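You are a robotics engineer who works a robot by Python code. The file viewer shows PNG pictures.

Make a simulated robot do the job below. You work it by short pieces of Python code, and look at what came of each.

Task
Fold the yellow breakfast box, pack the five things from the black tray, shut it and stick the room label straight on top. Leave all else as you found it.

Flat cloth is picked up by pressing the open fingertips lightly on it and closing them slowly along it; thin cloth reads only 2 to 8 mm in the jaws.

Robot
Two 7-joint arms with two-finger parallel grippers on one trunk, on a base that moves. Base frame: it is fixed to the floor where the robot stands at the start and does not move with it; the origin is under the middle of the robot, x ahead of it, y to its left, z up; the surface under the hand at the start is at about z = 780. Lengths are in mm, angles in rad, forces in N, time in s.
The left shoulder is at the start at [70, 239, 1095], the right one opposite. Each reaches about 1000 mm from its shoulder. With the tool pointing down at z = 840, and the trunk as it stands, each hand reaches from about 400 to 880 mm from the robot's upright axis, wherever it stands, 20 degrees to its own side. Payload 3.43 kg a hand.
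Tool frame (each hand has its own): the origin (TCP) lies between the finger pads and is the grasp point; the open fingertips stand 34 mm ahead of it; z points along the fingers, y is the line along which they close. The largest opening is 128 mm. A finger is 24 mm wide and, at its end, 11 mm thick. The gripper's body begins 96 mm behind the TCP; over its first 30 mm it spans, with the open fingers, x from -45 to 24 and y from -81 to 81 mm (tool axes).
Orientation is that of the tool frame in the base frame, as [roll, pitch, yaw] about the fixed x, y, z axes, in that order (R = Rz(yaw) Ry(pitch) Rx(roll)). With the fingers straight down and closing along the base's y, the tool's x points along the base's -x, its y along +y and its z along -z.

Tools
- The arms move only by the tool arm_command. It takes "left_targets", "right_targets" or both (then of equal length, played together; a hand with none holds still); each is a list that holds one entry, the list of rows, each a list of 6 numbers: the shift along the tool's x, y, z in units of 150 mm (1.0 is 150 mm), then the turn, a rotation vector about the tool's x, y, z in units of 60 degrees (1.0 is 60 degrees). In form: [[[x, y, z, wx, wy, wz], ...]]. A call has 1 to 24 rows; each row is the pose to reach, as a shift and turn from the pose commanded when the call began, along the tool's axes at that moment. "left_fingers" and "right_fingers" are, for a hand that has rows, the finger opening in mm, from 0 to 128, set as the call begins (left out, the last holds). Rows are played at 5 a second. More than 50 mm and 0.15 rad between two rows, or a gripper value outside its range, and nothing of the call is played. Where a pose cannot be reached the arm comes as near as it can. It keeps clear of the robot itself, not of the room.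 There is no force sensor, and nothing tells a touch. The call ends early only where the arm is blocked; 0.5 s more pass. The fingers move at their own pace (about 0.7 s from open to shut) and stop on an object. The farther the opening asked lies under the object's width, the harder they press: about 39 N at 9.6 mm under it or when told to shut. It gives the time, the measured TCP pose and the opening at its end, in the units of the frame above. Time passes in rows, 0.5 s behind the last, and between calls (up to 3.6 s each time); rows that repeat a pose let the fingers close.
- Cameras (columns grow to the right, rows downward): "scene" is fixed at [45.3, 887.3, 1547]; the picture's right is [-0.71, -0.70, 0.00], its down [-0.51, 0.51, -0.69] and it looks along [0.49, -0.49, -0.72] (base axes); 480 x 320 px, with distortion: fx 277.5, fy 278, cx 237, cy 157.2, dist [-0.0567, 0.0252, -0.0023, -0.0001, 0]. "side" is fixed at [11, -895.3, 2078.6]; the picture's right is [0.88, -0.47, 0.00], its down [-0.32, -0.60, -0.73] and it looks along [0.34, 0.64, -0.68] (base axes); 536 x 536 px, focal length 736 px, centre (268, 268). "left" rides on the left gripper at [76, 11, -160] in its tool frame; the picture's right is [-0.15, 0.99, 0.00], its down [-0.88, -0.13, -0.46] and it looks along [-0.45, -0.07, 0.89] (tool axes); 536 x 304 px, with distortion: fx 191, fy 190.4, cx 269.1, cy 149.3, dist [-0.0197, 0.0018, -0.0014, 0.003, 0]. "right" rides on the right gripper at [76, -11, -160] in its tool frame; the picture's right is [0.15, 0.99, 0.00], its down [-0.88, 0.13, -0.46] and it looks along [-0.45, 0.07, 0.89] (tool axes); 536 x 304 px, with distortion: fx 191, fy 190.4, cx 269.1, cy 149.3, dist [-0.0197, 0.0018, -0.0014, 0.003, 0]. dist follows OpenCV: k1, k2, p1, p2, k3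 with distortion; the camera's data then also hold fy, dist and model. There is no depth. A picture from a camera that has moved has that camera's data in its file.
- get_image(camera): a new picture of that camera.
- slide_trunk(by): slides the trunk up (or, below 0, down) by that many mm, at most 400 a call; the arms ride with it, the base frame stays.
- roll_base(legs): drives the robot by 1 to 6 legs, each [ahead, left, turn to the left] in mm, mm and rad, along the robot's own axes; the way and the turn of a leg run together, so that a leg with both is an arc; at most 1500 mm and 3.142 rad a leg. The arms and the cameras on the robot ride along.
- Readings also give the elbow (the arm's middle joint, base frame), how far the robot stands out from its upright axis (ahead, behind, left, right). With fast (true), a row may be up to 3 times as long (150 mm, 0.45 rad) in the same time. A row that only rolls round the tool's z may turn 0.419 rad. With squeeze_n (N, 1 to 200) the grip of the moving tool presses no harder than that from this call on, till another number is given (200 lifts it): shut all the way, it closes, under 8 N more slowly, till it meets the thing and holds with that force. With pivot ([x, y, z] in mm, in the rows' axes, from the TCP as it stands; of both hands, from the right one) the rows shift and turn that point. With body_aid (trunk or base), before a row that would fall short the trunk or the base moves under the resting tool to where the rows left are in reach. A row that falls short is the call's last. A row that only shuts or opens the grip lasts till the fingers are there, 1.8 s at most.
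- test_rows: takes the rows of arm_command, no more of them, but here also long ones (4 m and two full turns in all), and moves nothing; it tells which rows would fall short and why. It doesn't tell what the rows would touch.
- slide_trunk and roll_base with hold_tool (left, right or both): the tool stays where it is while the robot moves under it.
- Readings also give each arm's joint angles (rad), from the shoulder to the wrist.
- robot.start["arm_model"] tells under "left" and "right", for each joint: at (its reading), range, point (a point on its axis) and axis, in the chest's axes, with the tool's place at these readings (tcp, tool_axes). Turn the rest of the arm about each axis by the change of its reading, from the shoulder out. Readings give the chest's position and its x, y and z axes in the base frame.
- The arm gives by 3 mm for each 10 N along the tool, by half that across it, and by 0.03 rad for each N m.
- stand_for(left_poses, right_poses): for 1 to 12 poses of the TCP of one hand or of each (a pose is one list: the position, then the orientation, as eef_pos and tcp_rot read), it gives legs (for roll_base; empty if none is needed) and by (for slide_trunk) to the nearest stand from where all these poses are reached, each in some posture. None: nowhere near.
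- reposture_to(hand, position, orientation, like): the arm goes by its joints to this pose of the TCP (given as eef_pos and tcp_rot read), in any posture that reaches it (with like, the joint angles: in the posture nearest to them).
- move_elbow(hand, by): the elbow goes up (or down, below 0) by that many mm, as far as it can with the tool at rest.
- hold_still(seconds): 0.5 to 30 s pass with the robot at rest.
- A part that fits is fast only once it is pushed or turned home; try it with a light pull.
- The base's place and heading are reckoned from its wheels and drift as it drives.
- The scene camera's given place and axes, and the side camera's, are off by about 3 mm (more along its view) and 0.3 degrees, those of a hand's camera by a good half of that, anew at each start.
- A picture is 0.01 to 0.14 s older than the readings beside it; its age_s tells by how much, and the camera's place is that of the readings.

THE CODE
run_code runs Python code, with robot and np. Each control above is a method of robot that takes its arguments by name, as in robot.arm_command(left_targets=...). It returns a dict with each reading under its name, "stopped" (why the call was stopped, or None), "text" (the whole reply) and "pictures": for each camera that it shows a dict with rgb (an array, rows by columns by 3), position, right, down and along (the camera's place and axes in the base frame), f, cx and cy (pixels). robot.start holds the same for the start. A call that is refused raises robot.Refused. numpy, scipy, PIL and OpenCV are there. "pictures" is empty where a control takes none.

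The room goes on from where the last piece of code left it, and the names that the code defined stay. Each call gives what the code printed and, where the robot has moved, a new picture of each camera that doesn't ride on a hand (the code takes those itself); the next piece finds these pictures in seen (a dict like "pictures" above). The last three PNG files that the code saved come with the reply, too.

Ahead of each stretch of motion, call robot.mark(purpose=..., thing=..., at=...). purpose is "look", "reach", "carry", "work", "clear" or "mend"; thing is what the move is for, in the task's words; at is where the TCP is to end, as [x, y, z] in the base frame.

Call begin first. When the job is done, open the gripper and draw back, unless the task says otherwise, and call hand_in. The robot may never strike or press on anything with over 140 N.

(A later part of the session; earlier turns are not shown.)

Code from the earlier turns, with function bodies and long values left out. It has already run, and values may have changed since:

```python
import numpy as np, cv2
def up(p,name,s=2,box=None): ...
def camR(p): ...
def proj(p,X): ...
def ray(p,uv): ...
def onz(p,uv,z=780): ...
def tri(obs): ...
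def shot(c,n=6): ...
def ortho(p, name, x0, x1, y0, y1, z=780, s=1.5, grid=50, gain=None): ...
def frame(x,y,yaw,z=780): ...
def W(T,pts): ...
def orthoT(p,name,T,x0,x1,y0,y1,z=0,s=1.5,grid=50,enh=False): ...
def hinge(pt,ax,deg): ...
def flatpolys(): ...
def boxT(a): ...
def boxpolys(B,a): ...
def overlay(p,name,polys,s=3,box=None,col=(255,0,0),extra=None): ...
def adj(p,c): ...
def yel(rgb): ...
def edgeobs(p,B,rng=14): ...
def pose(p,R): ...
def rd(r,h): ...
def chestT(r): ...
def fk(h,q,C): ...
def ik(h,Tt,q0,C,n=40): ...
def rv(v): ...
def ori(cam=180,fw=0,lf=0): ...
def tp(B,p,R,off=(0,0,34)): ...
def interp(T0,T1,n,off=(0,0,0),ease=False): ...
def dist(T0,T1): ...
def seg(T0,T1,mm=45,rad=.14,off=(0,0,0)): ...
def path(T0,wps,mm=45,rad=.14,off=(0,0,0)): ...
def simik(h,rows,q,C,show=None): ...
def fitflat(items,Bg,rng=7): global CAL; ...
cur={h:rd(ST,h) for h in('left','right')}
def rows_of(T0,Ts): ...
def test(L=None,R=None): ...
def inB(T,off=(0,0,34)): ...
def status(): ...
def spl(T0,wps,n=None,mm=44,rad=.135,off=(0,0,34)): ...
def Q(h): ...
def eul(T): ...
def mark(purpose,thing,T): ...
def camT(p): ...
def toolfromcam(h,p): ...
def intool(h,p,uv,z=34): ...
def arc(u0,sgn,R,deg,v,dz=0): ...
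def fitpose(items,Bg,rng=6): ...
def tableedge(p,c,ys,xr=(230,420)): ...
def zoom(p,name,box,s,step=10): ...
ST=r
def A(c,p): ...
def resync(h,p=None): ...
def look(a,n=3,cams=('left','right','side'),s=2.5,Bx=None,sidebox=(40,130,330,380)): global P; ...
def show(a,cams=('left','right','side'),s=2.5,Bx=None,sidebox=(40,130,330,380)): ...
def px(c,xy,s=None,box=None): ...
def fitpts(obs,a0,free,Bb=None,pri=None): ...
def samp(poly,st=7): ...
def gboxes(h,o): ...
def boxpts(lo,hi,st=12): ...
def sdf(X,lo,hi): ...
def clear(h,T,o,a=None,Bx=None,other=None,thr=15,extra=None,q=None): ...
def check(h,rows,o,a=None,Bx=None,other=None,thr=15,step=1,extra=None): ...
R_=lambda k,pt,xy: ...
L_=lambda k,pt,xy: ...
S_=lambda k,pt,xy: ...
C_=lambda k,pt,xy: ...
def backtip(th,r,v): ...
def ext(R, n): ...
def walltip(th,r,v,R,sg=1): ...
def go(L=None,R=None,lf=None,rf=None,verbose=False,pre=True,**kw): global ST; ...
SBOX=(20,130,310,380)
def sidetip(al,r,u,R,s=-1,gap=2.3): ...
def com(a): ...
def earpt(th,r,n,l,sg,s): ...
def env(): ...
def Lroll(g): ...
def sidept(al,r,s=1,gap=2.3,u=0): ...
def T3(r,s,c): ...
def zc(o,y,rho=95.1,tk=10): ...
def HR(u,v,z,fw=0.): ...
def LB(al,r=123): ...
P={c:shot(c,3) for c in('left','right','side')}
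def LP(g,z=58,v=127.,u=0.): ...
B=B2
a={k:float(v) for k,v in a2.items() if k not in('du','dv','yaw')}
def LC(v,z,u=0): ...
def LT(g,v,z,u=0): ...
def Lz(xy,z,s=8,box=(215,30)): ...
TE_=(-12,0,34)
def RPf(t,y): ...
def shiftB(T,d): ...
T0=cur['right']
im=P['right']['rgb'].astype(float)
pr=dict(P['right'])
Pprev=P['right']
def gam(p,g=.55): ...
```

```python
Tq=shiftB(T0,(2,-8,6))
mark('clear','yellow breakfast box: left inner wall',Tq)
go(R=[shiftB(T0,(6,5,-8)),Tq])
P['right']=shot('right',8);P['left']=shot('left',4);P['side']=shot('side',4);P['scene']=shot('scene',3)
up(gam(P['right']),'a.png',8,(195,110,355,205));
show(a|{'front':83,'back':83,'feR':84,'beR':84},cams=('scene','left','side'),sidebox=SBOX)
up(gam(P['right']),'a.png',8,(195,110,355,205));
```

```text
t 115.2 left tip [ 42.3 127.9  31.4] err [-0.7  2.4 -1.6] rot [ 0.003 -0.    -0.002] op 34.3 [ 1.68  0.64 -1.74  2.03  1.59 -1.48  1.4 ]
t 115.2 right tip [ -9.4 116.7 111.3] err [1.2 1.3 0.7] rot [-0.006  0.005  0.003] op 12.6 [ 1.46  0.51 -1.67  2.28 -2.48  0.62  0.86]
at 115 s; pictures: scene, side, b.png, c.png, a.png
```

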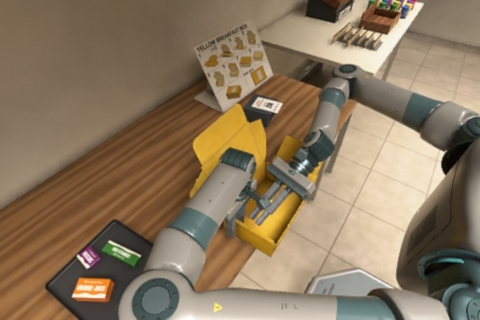

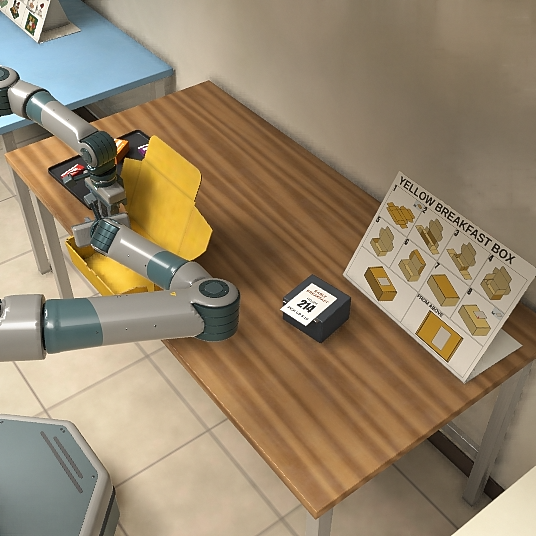

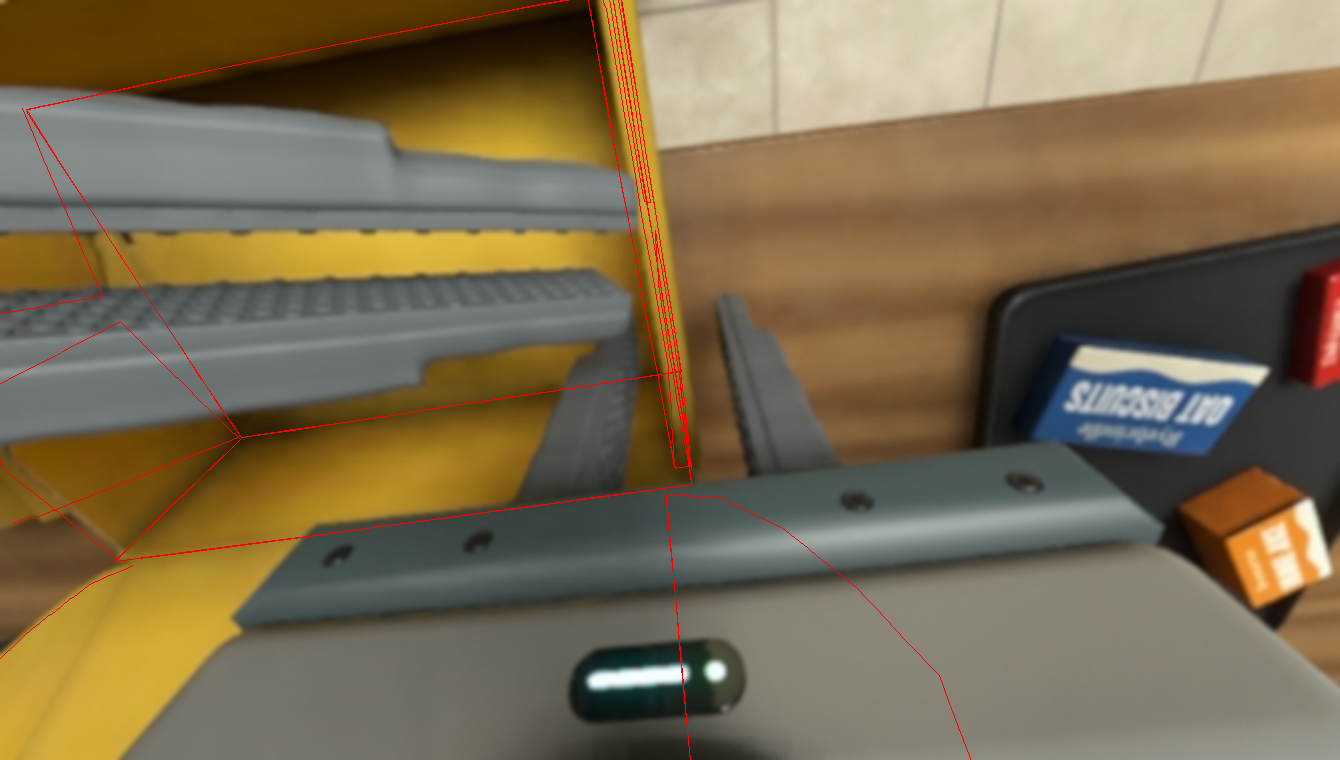

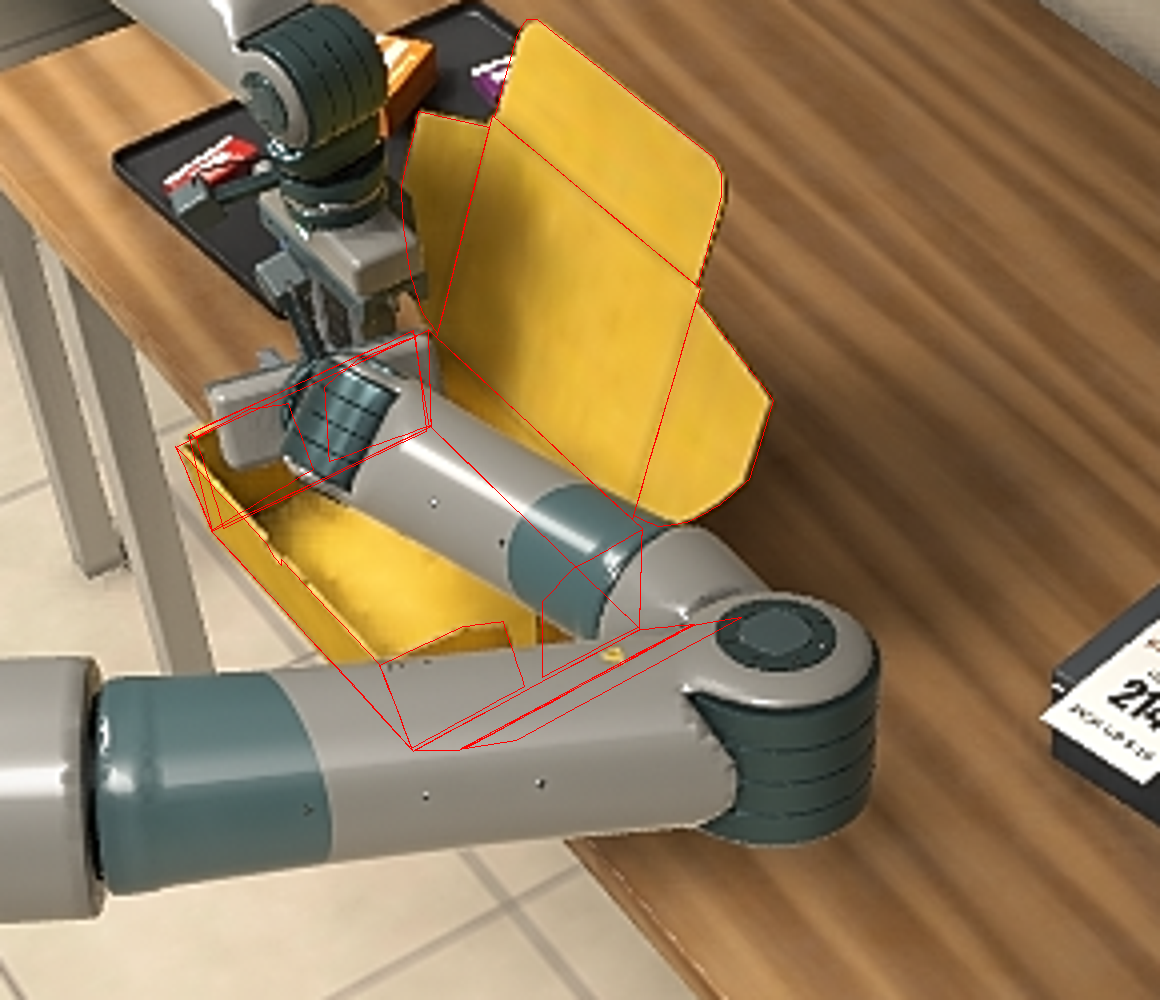

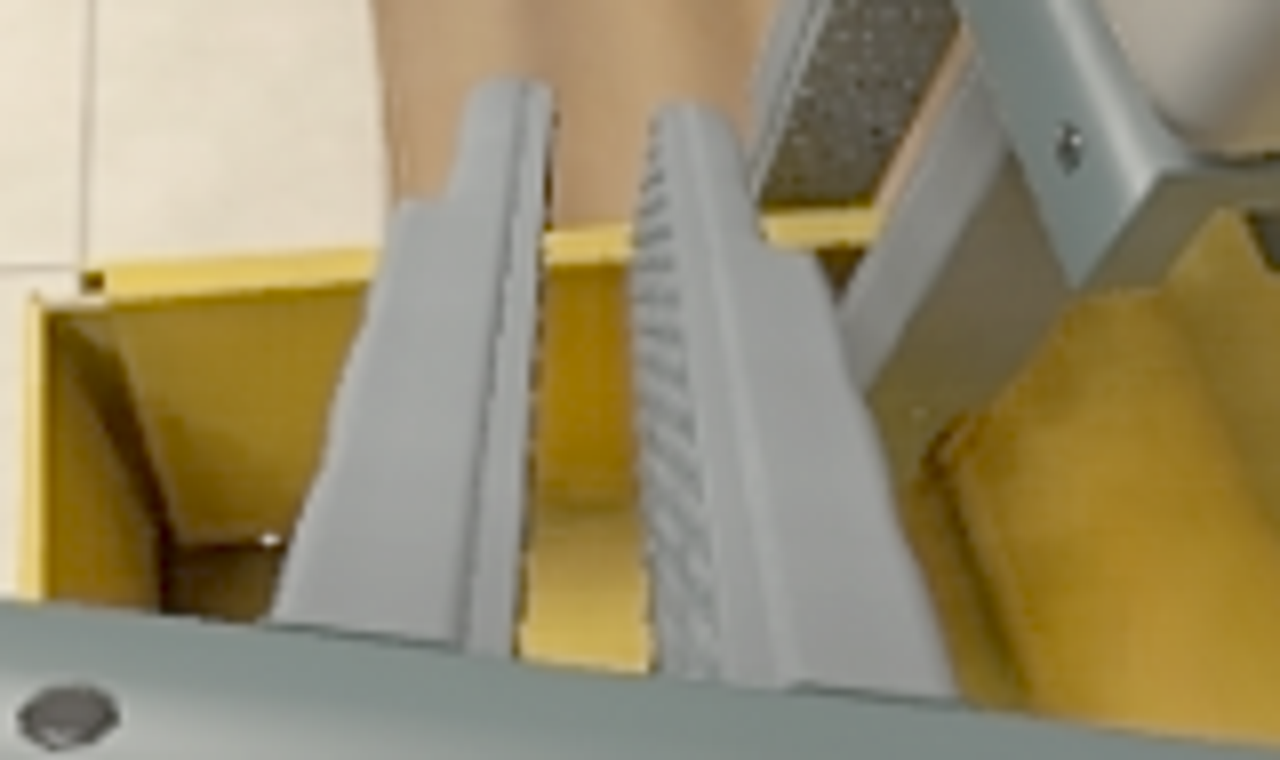

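```python
pl=A('left',P['left'])
for xy in[(606,0),(637,0),(655,260),(681,260),(672,400),(692,400)]: print(Lz(xy,83,2.5,(0,0)))
up(P['scene'],'a.png',8,(205,120,345,270))
overlay(A('scene',P['scene']),'b.png',boxpolys(B,a|{'front':83,'back':83,'feR':84,'beR':84}),8,(205,120,345,270))
```

```text
[-61.7 123.3  83. ]
[-60.6 130.7  83. ]
[  2.2 124.6  83. ]
[  3.5 132.3  83. ]
[ 50.8 122.3  83. ]
[ 52.  129.1  83. ]
at 115 s; pictures: a.png, b.png
```

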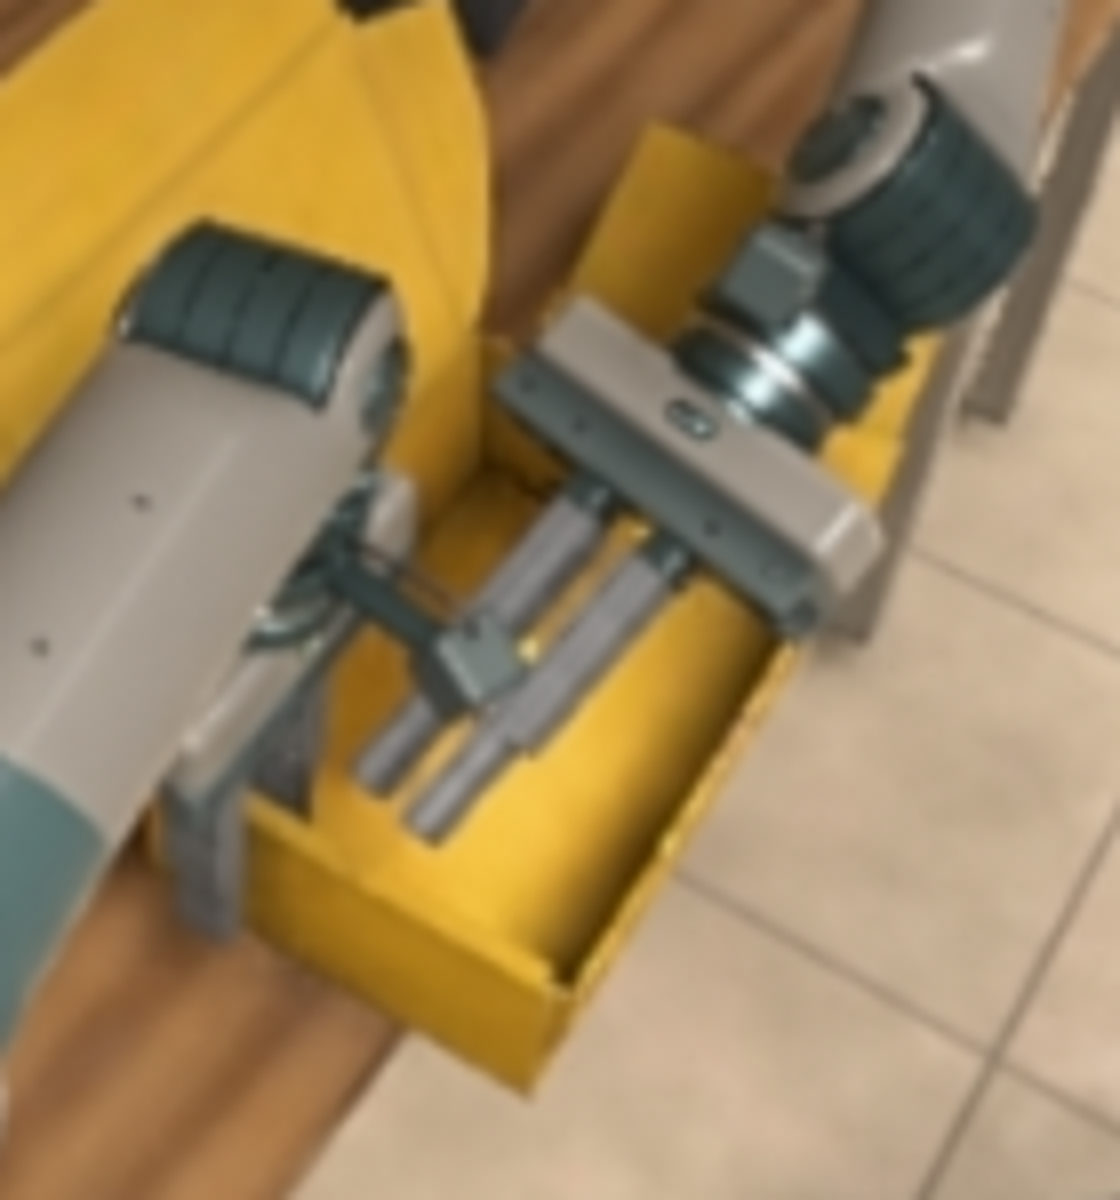

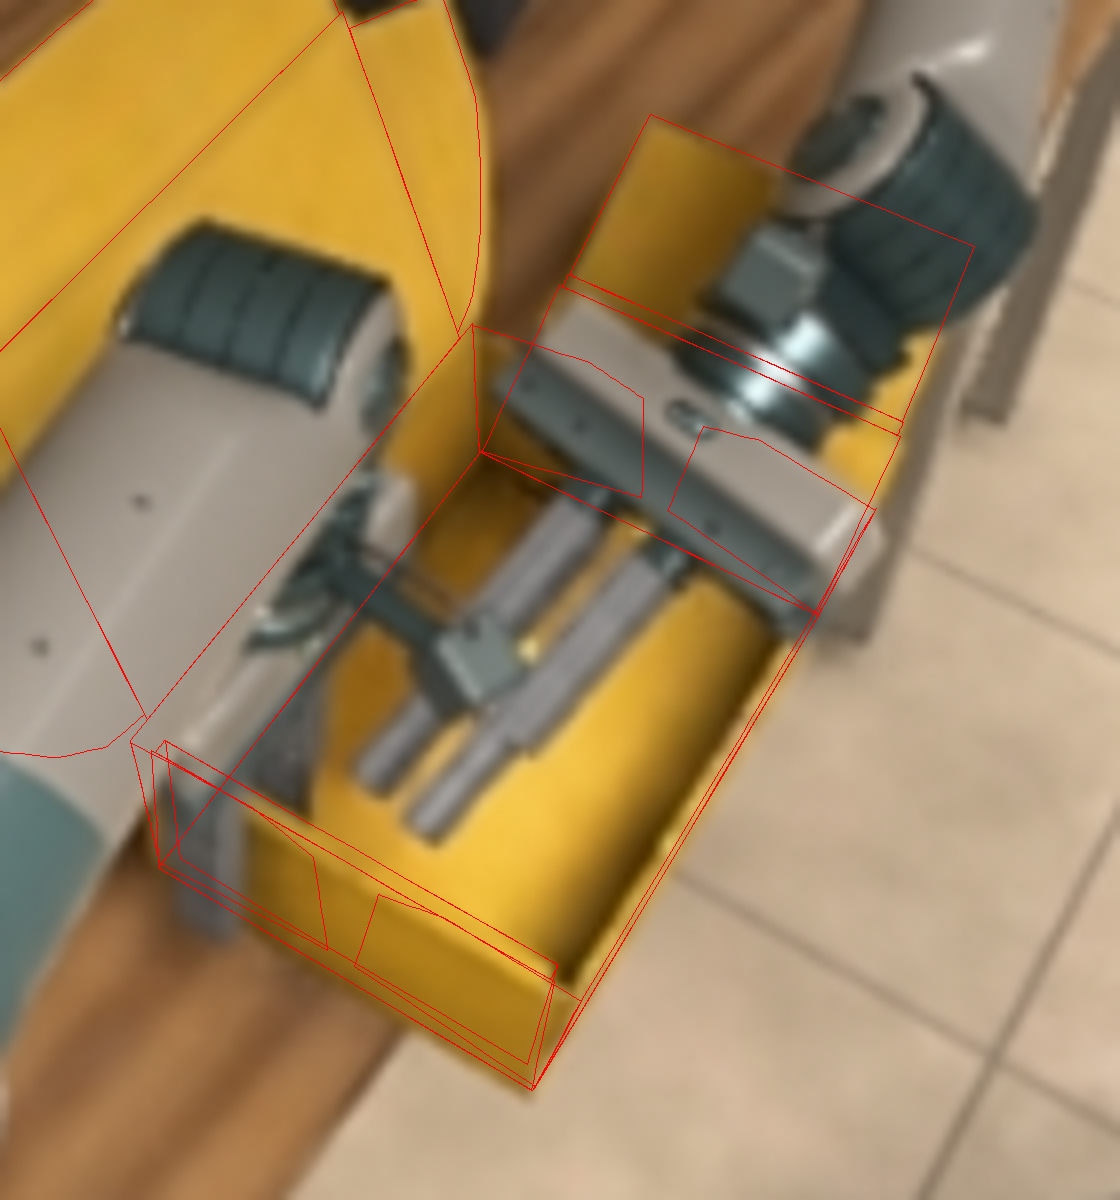

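```python
B=shiftB(B,(0,3.3,0));a.update(front=83,back=83,feR=84,beR=84,oR=40,iR=2,oL=90,iL=180,feL=90,beL=90,lid=-16)
WO_=60
def Rroll(g): return ori(180,0,-g)
UPR=(0,WO_/2+11,34);LOR=(0,-WO_/2,34)
def RB(al,r,gap=2.3): return tp(B,sidept(al,r,-1,gap,2.0),Rroll(60),UPR)
def RPv(g,z=58,v=127.,u=0.): return tp(B,(u+2,-v,z-1.2),Rroll(g),LOR)
wR=[tp(B,(-22,40,122),RPf(60,12)),tp(B,(-12,-70,135),ori(112,0,-60)),tp(B,(-2,-190,140),ori(150,0,-60)),tp(B,(2,-262,138),ori(172,0,-60),UPR),tp(B,(2,-272,108),Rroll(60),UPR),RB(38,152,7)]
rR=spl(cur['right'],wR)
Lh=tp(B,(43,123.0,33),Lroll(0))
check('right',rR,WO_,a,other=(Lh,10),thr=14);test(R=rR);q=simik('right',rR,Q('right'),chestT(ST))
r1=spl(rR[-1],[RB(50,142),RB(68,130),RPv(60,68,155),RPv(58,73,135),RPv(54,72,127.5),RPv(43,68),RPv(25,61),RPv(14,57,127.5),RPv(3,50,127.5),RPv(0,40,127.5)],mm=16,rad=.1)
simik('right',r1,q,chestT(ST));print(clear('right',r1[-1],WO_,None,other=(Lh,10)))
```

```text
0 [-19.  72. 117.] F+/o_body:17 f+/o_body:19 f+/o_F-:34
1 [-22.  33. 123.] f+/o_body:30
2 [-20.   3. 127.] 
3 [-18. -23. 131.] 
4 [-14. -48. 133.] 
5 [-12. -73. 135.] 
6 [ -9. -96. 137.] 
7 [  -7. -118.  138.] 
8 [  -4. -140.  139.] 
9 [  -3. -162.  140.] 
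10 [  -2. -187.  140.] F-/iR:12
11 [  -2. -218.  136.] f-/iR:-1
12 [  -3. -254.  123.] 
13 [  -4. -280.  106.] 
14 [   1. -292.   80.] 
15 [   2. -270.   53.] f+/iR:14
every row is in reach
 right n 16 err 212.4 margin 0.00 [ 2.18  1.05 -2.57  1.92 -2.86 -0.8  -0.52] elbow [ 219. -196. 1203.]
 right n 21 err 197.4 margin 0.00 [ 2.54 -0.33 -2.57  2.12 -2.81 -0.37  0.05] elbow [ 177.  322. 1410.]
[]
at 115 s; pictures: scene, side
```

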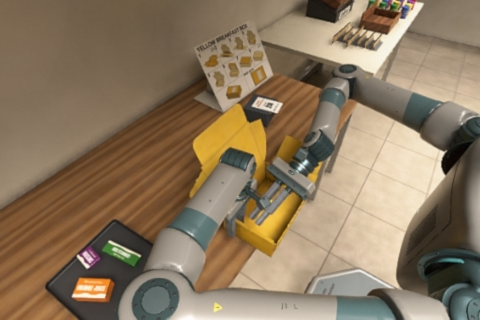

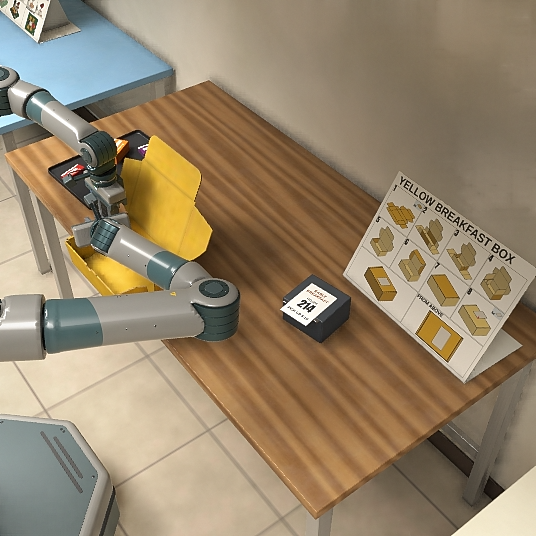

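```python
def trace(h,rows,q=None,step=1):
    q=Q(h) if q is None else q
    for i,T in enumerate(rows):
        q,e,er,pt=ik(h,T,q,chestT(ST))
        if i%step==0 or i==len(rows)-1: print(i,inB(T).round(),q.round(2),'e%.0f'%(e+100*er),W(np.linalg.inv(B),pt[3]).round())
    return q
def RB(al,r,gap=2.3,g=46): return tp(B,sidept(al,r,-1,gap,2.0),Rroll(g),UPR)
wR=[tp(B,(-24,45,120),RPf(56,11)),tp(B,(-14,-60,138),ori(106,0,-40)),tp(B,(-2,-190,152),ori(148,0,-38)),tp(B,(2,-252,152),ori(170,0,-42),UPR),tp(B,(2,-275,112),Rroll(46),UPR),RB(38,156,7)]
rR=spl(cur['right'],wR)
check('right',rR,WO_,a,other=(Lh,10),thr=14);test(R=rR);q=trace('right',rR)
r1=spl(rR[-1],[RB(50,150),RB(68,138,g=48),RPv(50,68,165),RPv(50,73,138),RPv(48,72,127.5),RPv(40,68),RPv(25,61),RPv(14,57,127.5),RPv(3,50,127.5),RPv(0,40,127.5)],mm=16,rad=.1)
trace('right',r1,q,2)
```

```text
0 [-21.  70. 116.] F+/o_body:17 f+/o_body:19
1 [-24.  31. 122.] f+/o_body:30
2 [-22.   1. 128.] 
3 [-18. -25. 132.] 
4 [-15. -49. 137.] 
5 [-13. -74. 140.] 
6 [-10. -98. 143.] 
7 [  -7. -120.  147.] 
8 [  -4. -142.  150.] 
9 [  -3. -166.  151.] 
10 [  -2. -192.  152.] 
11 [  -3. -225.  147.] f-/iR:12
12 [  -4. -260.  137.] 
13 [  -5. -285.  122.] 
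14 [   1. -302.   91.] 
15 [   2. -281.   61.] f+/iR:13
every row is in reach
0 [-21.  70. 116.] [ 1.58  0.6  -1.76  2.32 -2.34  0.53  0.77] e0 [ -56. -489.  309.]
1 [-24.  31. 122.] [ 1.78  0.65 -1.94  2.32 -2.11  0.39  0.57] e0 [ -75. -509.  377.]
2 [-22.   1. 128.] [ 2.06  0.6  -2.24  2.29 -1.77  0.17  0.21] e0 [ -94. -494.  469.]
3 [-18. -25. 132.] [ 2.06  0.66 -2.18  2.25 -1.25  0.32 -0.41] e0 [-107. -515.  464.]
4 [-15. -49. 137.] [ 2.03  0.72 -2.08  2.22 -1.15  0.51 -0.62] e0 [-115. -534.  449.]
5 [-13. -74. 140.] [ 2.01  0.77 -2.03  2.2  -1.11  0.62 -0.8 ] e0 [-127. -552.  440.]
6 [-10. -98. 143.] [ 1.99  0.84 -1.99  2.19 -1.08  0.69 -0.99] e0 [-142. -571.  427.]
7 [  -7. -120.  147.] [ 1.97  0.89 -1.96  2.18 -1.06  0.76 -1.17] e0 [-156. -587.  416.]
8 [  -4. -142.  150.] [ 1.96  0.95 -1.93  2.16 -1.04  0.82 -1.35] e0 [-170. -602.  406.]
9 [  -3. -166.  151.] [ 1.94  1.   -1.9   2.15 -1.03  0.88 -1.53] e0 [-186. -615.  397.]
10 [  -2. -192.  152.] [ 1.92  1.06 -1.87  2.13 -1.01  0.94 -1.72] e0 [-204. -629.  387.]
11 [  -3. -225.  147.] [ 1.89  1.14 -1.84  2.11 -0.98  0.99 -1.95] e0 [-231. -647.  370.]
12 [  -4. -260.  137.] [ 1.84  1.22 -1.82  2.07 -0.95  1.03 -2.19] e0 [-257. -662.  353.]
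13 [  -5. -285.  122.] [ 1.79  1.27 -1.81  2.03 -0.92  1.05 -2.43] e0 [-275. -670.  340.]
14 [   1. -302.   91.] [ 1.69  1.29 -1.81  1.97 -0.87  1.02 -2.7 ] e0 [-283. -673.  324.]
15 [   2. -281.   61.] [ 1.63  1.25 -1.83  1.99 -0.9   0.93 -2.74] e0 [-268. -668.  315.]
0 [   2. -270.   72.] [ 1.65  1.24 -1.82  2.01 -0.91  0.93 -2.7 ] e0 [-263. -666.  318.]
2 [   2. -244.   87.] [ 1.68  1.21 -1.82  2.04 -0.92  0.9  -2.62] e0 [-249. -660.  324.]
4 [   2. -214.   96.] [ 1.68  1.16 -1.81  2.08 -0.93  0.84 -2.56] e0 [-233. -652.  327.]
6 [   2. -183.   94.] [ 1.67  1.11 -1.82  2.1  -0.96  0.77 -2.5 ] e0 [-213. -641.  327.]
8 [   2. -152.   90.] [ 1.66  1.05 -1.83  2.12 -0.99  0.7  -2.44] e0 [-192. -629.  327.]
10 [   2. -122.   95.] [ 1.68  0.99 -1.85  2.14 -1.04  0.64 -2.35] e0 [-170. -613.  333.]
12 [   2. -105.   89.] [ 1.79  0.88 -1.94  2.15 -1.18  0.66 -2.14] e0 [-139. -585.  366.]
14 [   2. -101.   78.] [ 1.9   0.76 -2.01  2.16 -1.29  0.74 -1.94] e0 [-111. -547.  406.]
16 [  2. -99.  69.] [ 1.97  0.62 -2.06  2.14 -1.34  0.84 -1.79] e0 [ -85. -499.  440.]
18 [  2. -98.  59.] [ 2.01  0.47 -2.1   2.1  -1.35  0.95 -1.69] e0 [ -63. -444.  467.]
20 [  2. -98.  39.] [ 2.01  0.33 -2.14  2.05 -1.35  1.03 -1.62] e0 [ -45. -388.  475.]
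at 115 s; pictures: scene, side
```

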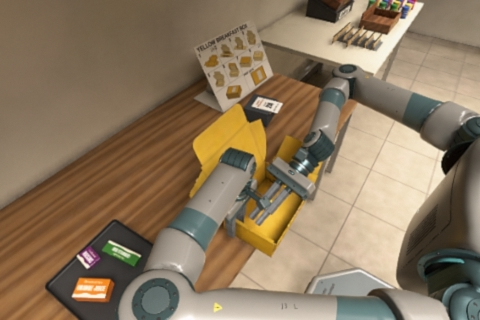

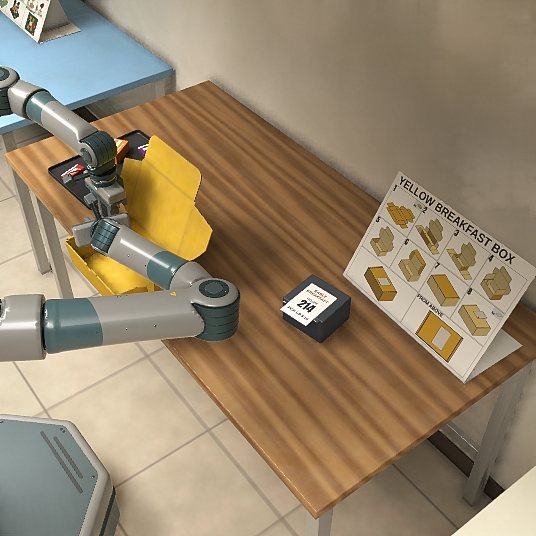

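```python
rA=spl(cur['right'],[tp(B,(-22,55,117),RPf(57,12)),tp(B,(-24,15,123),RPf(47,8))])
wR=[tp(B,(-20,-25,131),ori(94,0,-38)),tp(B,(-12,-90,143),ori(114,0,-36)),tp(B,(-2,-190,154),ori(148,0,-38)),tp(B,(2,-252,154),ori(170,0,-42),UPR),tp(B,(2,-276,112),Rroll(46),UPR),RB(38,156,8)]
rR=spl(rA[-1],wR)
check('right',rA,13,a,other=(Lh,10),thr=14);q=trace('right',rA+rR,step=2)
mark('reach','yellow breakfast box: right side wall',rR[-1])
go(R=rA,L=[Lh],lf=0,squeeze_n=28)
go(R=rR,L=[Lh]*2+[shiftB(Lh,(0,0,-3)),shiftB(Lh,(0,0,-6))],rf=WO_)
look(a,cams=('scene','right','side'),sidebox=SBOX);P['left']=shot('left',3)
```

```text
0 [-19.  73. 115.] F+/o_body:25 f+/o_body:32
1 [-23.  39. 119.] 
2 [-24.  15. 123.] 
0 [-19.  73. 115.] [ 1.56  0.59 -1.75  2.32 -2.36  0.54  0.78] e0 [ -55. -486.  302.]
2 [-24.  15. 123.] [ 1.96  0.59 -2.08  2.3  -1.83  0.36  0.42] e0 [ -79. -490.  441.]
4 [-20. -28. 132.] [ 2.06  0.61 -2.1   2.2  -1.18  0.51 -0.37] e0 [ -97. -497.  473.]
6 [-13. -78. 141.] [ 2.03  0.75 -2.02  2.2  -1.13  0.68 -0.74] e0 [-124. -544.  448.]
8 [  -8. -123.  148.] [ 1.99  0.88 -1.96  2.18 -1.09  0.79 -1.12] e0 [-155. -584.  423.]
10 [  -3. -167.  153.] [ 1.95  1.   -1.89  2.15 -1.04  0.89 -1.51] e0 [-186. -615.  398.]
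12 [  -3. -225.  150.] [ 1.88  1.14 -1.83  2.11 -0.98  0.99 -1.94] e0 [-230. -647.  369.]
14 [  -5. -285.  124.] [ 1.78  1.27 -1.8   2.03 -0.92  1.06 -2.43] e0 [-276. -670.  339.]
16 [   2. -281.   60.] [ 1.62  1.26 -1.82  1.99 -0.9   0.93 -2.74] e0 [-268. -668.  314.]
t 117.3 left tip [ 42.3 124.8  33. ] err [-0.7  1.8  0. ] rot [ 0.001 -0.001 -0.003] op 8.6 [ 1.68  0.67 -1.74  2.05  1.6  -1.44  1.38]
t 117.3 right tip [-24.8  17.2 120.6] err [-0.8  2.2 -2.4] rot [-0.003  0.005  0.003] op 12.6 [ 1.91  0.62 -1.99  2.31 -1.81  0.43  0.39]
t 121.6 left tip [ 41.5 124.1  32.5] err [-1.5  1.1  5.5] rot [ 0.003 -0.003 -0.005] op 8.6 [ 1.68  0.66 -1.74  2.04  1.6  -1.45  1.38]
t 121.6 right tip [   4.6 -280.5   63.8] err [2.6 0.9 3.6] rot [-0.003  0.002 -0.   ] op 60.3 [ 1.58  1.26 -1.74  2.   -0.92  0.97 -2.7 ]
at 122 s; pictures: scene, side, a.png, b.png, c.png
```

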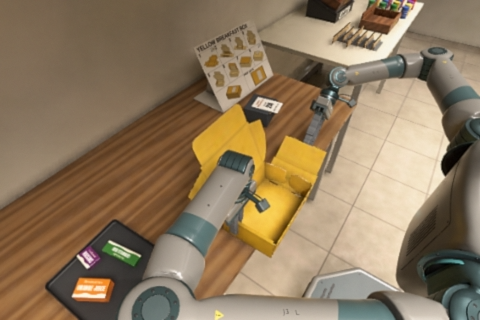

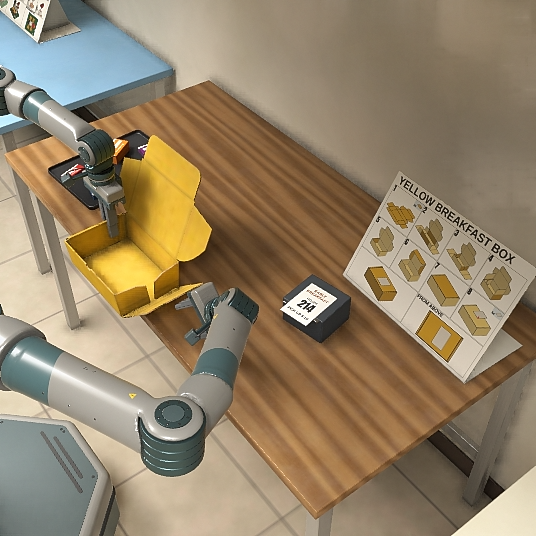

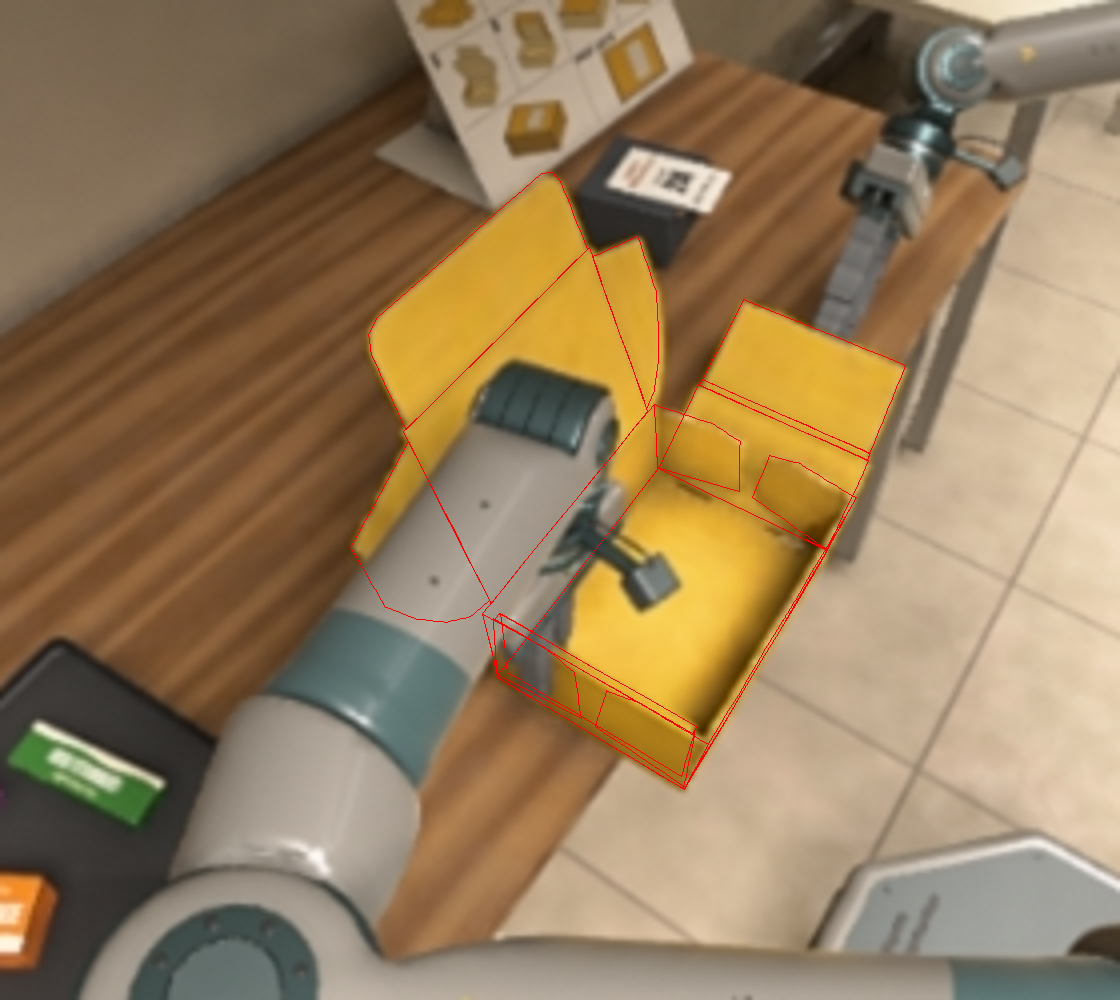

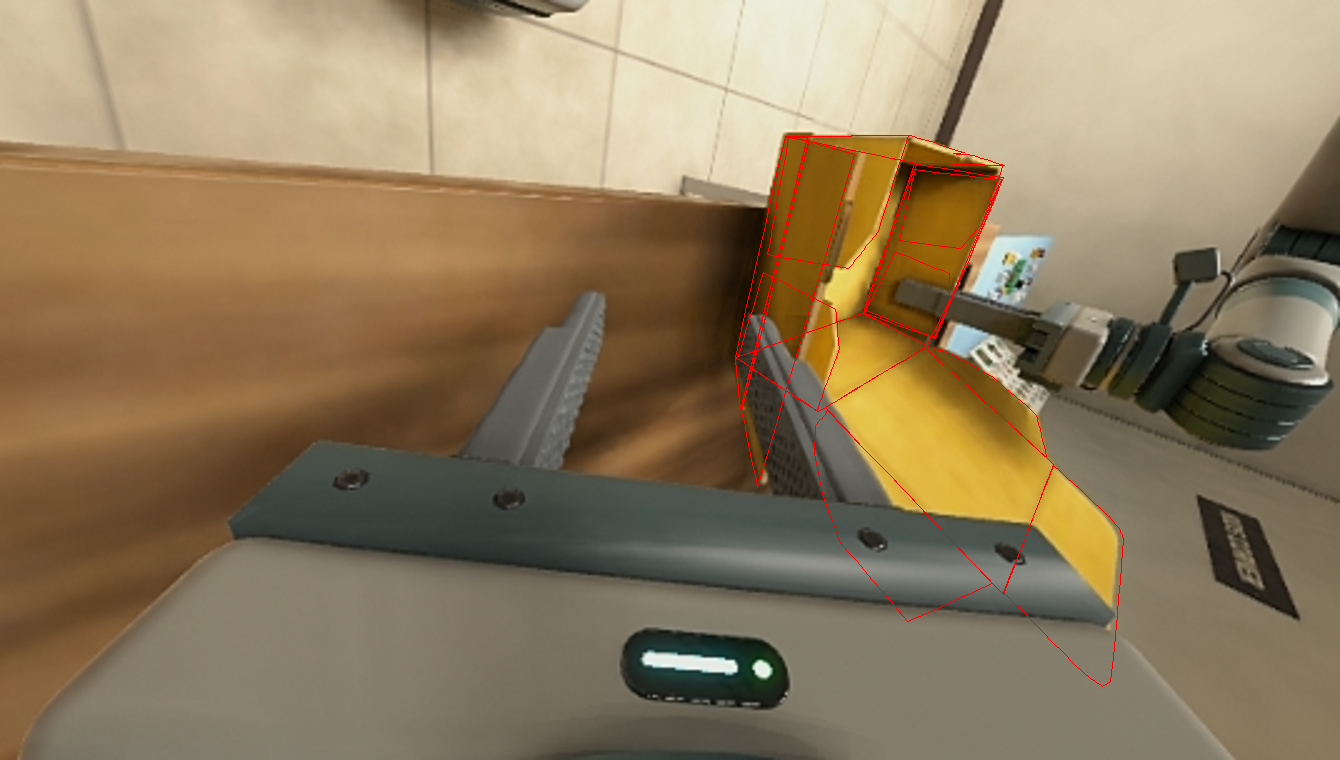

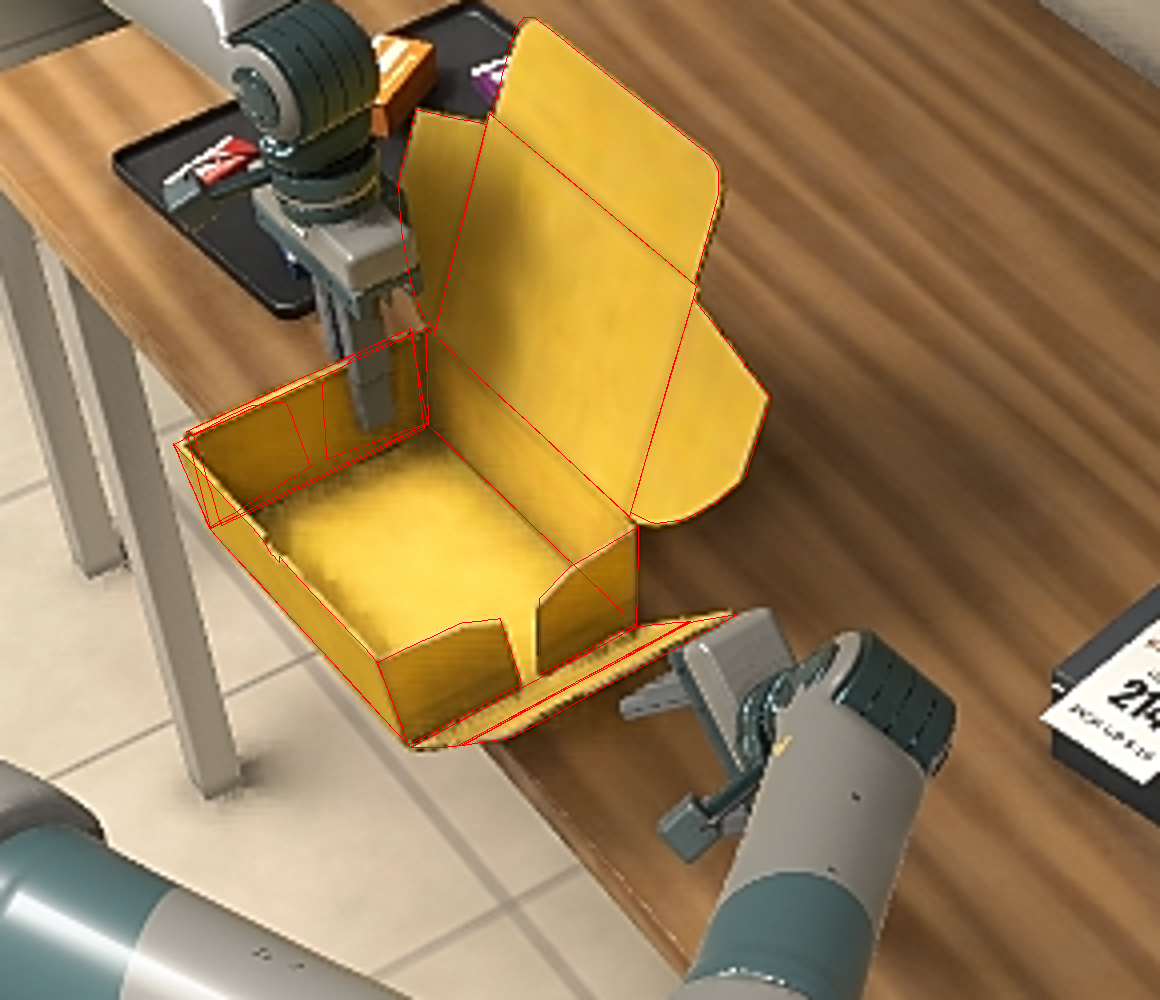

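```python
def RB(al,r,gap=2.3,g=46): return tp(B,sidept(al,r,-1,gap,0.)-[0,0,2],Rroll(g),UPR)
def RPv(g,z=58,v=127.,u=0.): return tp(B,(u+.5,-v-1,z-1.8),Rroll(g),LOR)
r1=spl(cur['right'],[RB(44,153),RB(54,149),RB(68,138,g=48),RPv(50,68,165),RPv(50,73,138),RPv(48,72,128),RPv(40,68,127.5),RPv(25,61,127.5)],mm=17,rad=.1)
mark('work','yellow breakfast box: right side wall and inner wall',RPv(0,32)); go(R=r1)
a.update(oR=90,iR=90,feR=90,beR=90)
look(a,cams=('scene','right','side'),sidebox=SBOX);P['left']=shot('left',3)
```

```text
t 125.1 left tip [ 41.6 124.4  32.6] err [-1.4  1.4  5.6] rot [ 0.003 -0.003 -0.005] op 8.7 [ 1.69  0.66 -1.74  2.04  1.61 -1.44  1.38]
t 125.1 right tip [  -0.5 -102.1   73.3] err [-1.  -0.8  1.5] rot [-0.003  0.004 -0.004] op 60.3 [ 1.87  0.72 -1.92  2.16 -1.36  0.9  -1.81]
at 125 s; pictures: scene, side, a.png, b.png, c.png
```

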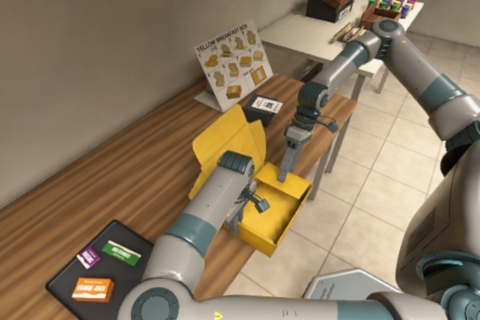

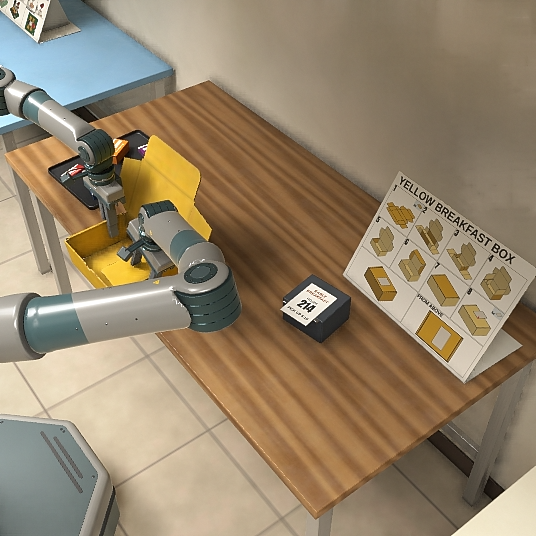

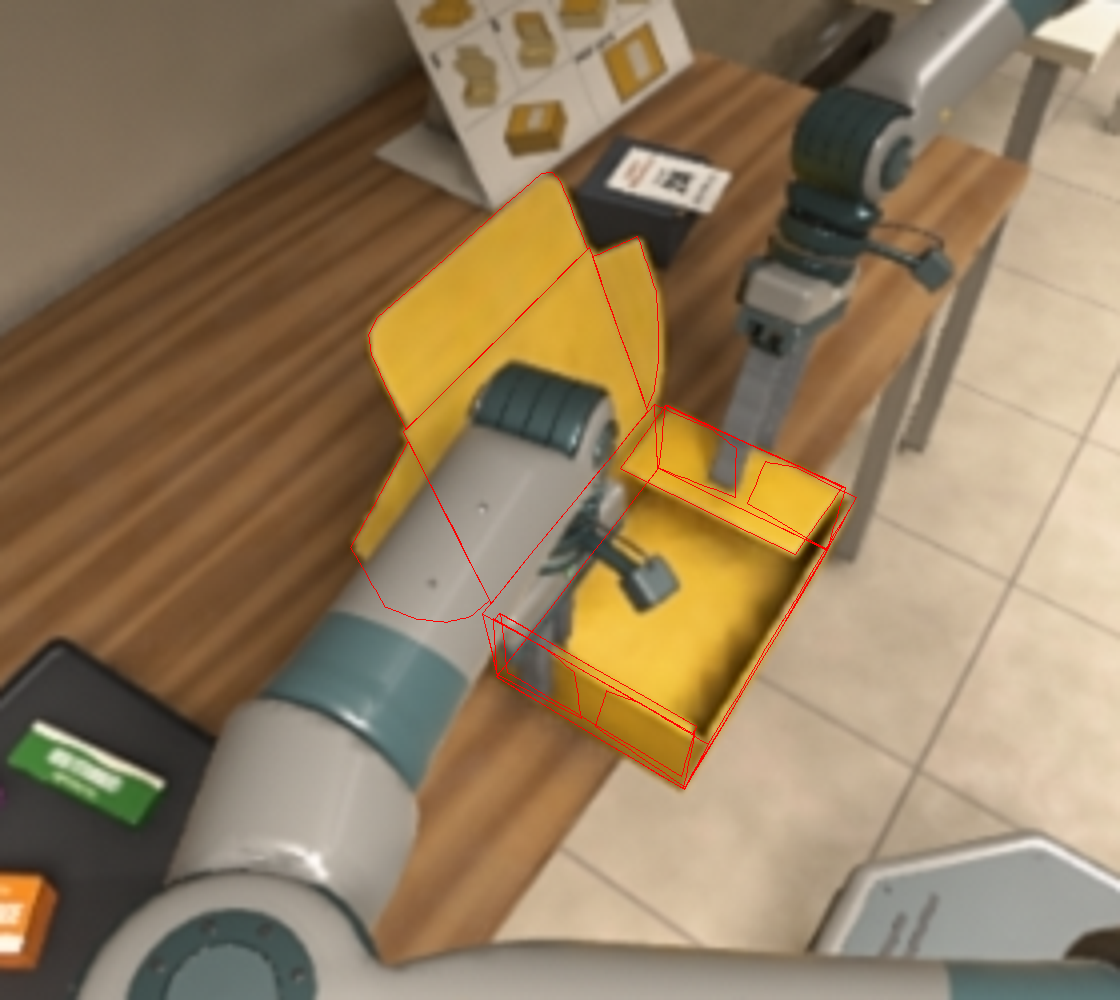

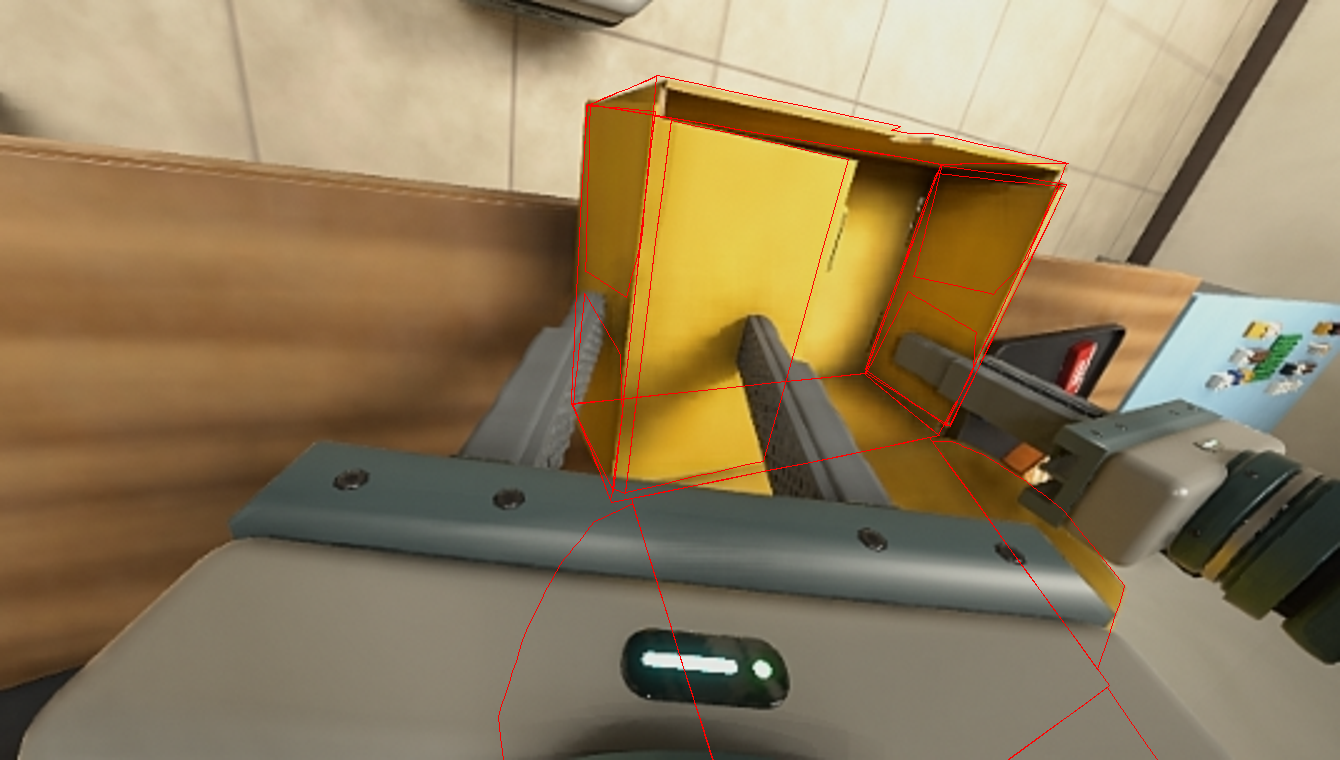

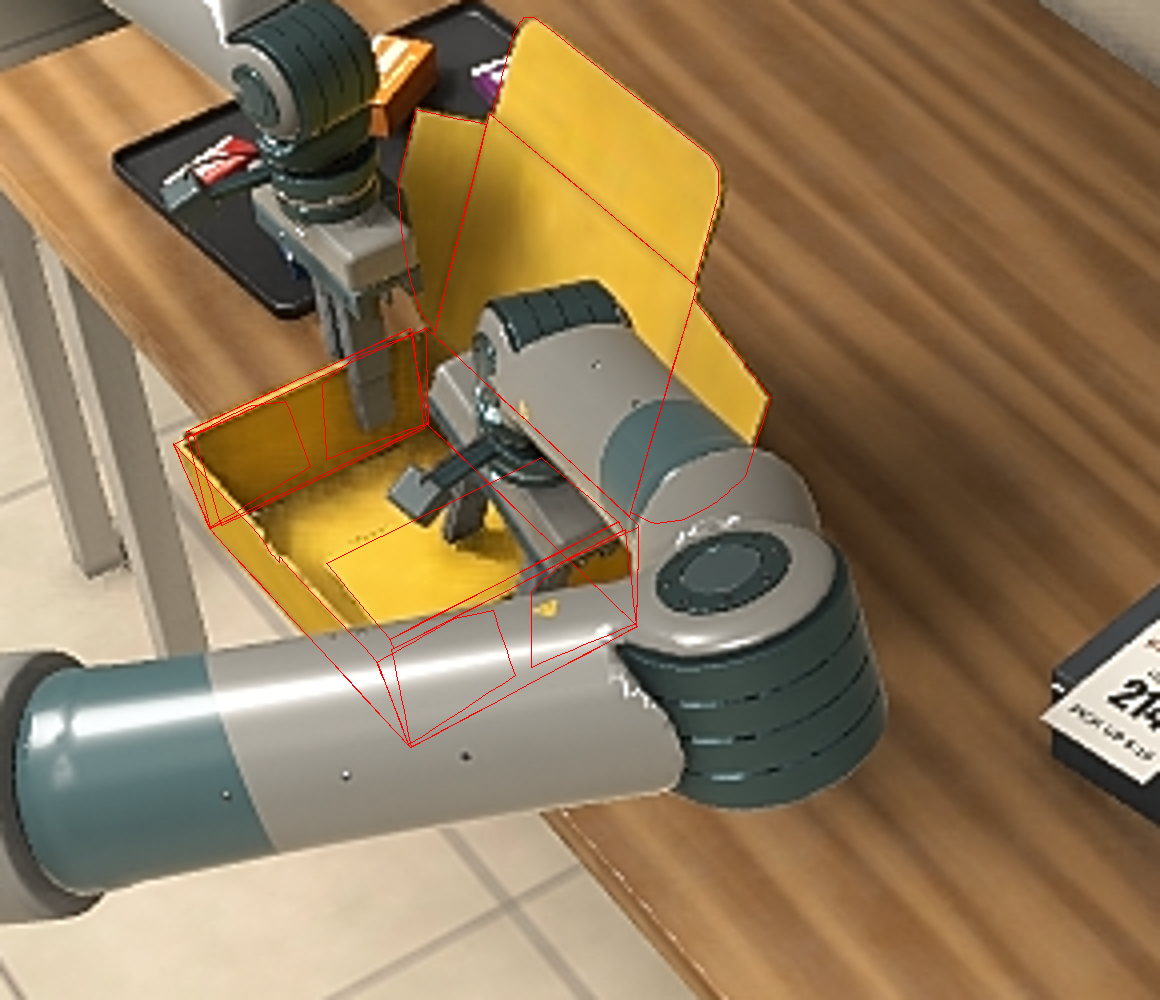

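```python
def RT(g,v,z,u=0): return tp(B,(u+1,-v,z-1.2),Rroll(g))
r2=spl(cur['right'],[RPv(14,57,127.5),RPv(3,50,127.5,2),RPv(0,41,127.5,8),RT(-1,110,38,24),RT(-3,124,36,42)],mm=12,rad=.08)
print([c for c in clear('right',r2[-1],WO_,a|{'iR':160},other=(Lh,10),thr=20) if c[1] not in('f+','f-','F+','F-')])
test(R=r2)
go(R=r2)
Pm=shot('right',2)
go(R=[cur['right']],rf=0,squeeze_n=12)
a.update(iR=180)
P={c:shot(c,4) for c in('left','right','side','scene')}
show(a,cams=('left','right','side'),sidebox=SBOX);up(Pm,'c.png',2.5)
```

```text
[]
every row is in reach
t 127.6 left tip [ 41.6 124.3  32.6] err [-1.4  1.3  5.6] rot [-0.002 -0.003 -0.002] op 8.7 [ 1.69  0.66 -1.74  2.04  1.6  -1.44  1.39]
t 127.6 right tip [  40.3 -122.9   37. ] err [-2.7  1.1  2.2] rot [-0.003  0.009  0.006] op 60.4 [ 1.94  0.39 -2.06  1.95 -1.36  1.2  -1.73]
t 131.4 left tip [ 42.  121.4  31.7] err [-1.  -1.6  4.7] rot [-0.004 -0.004 -0.   ] op 8.7 [ 1.69  0.66 -1.74  2.04  1.6  -1.44  1.39]
t 131.4 right tip [  42.6 -120.8   38.3] err [-0.4  3.2  3.5] rot [0.014 0.007 0.005] op 21.3 [ 1.93  0.4  -2.05  1.95 -1.36  1.19 -1.74]
at 131 s; pictures: scene, side, a.png, b.png, c.png
```

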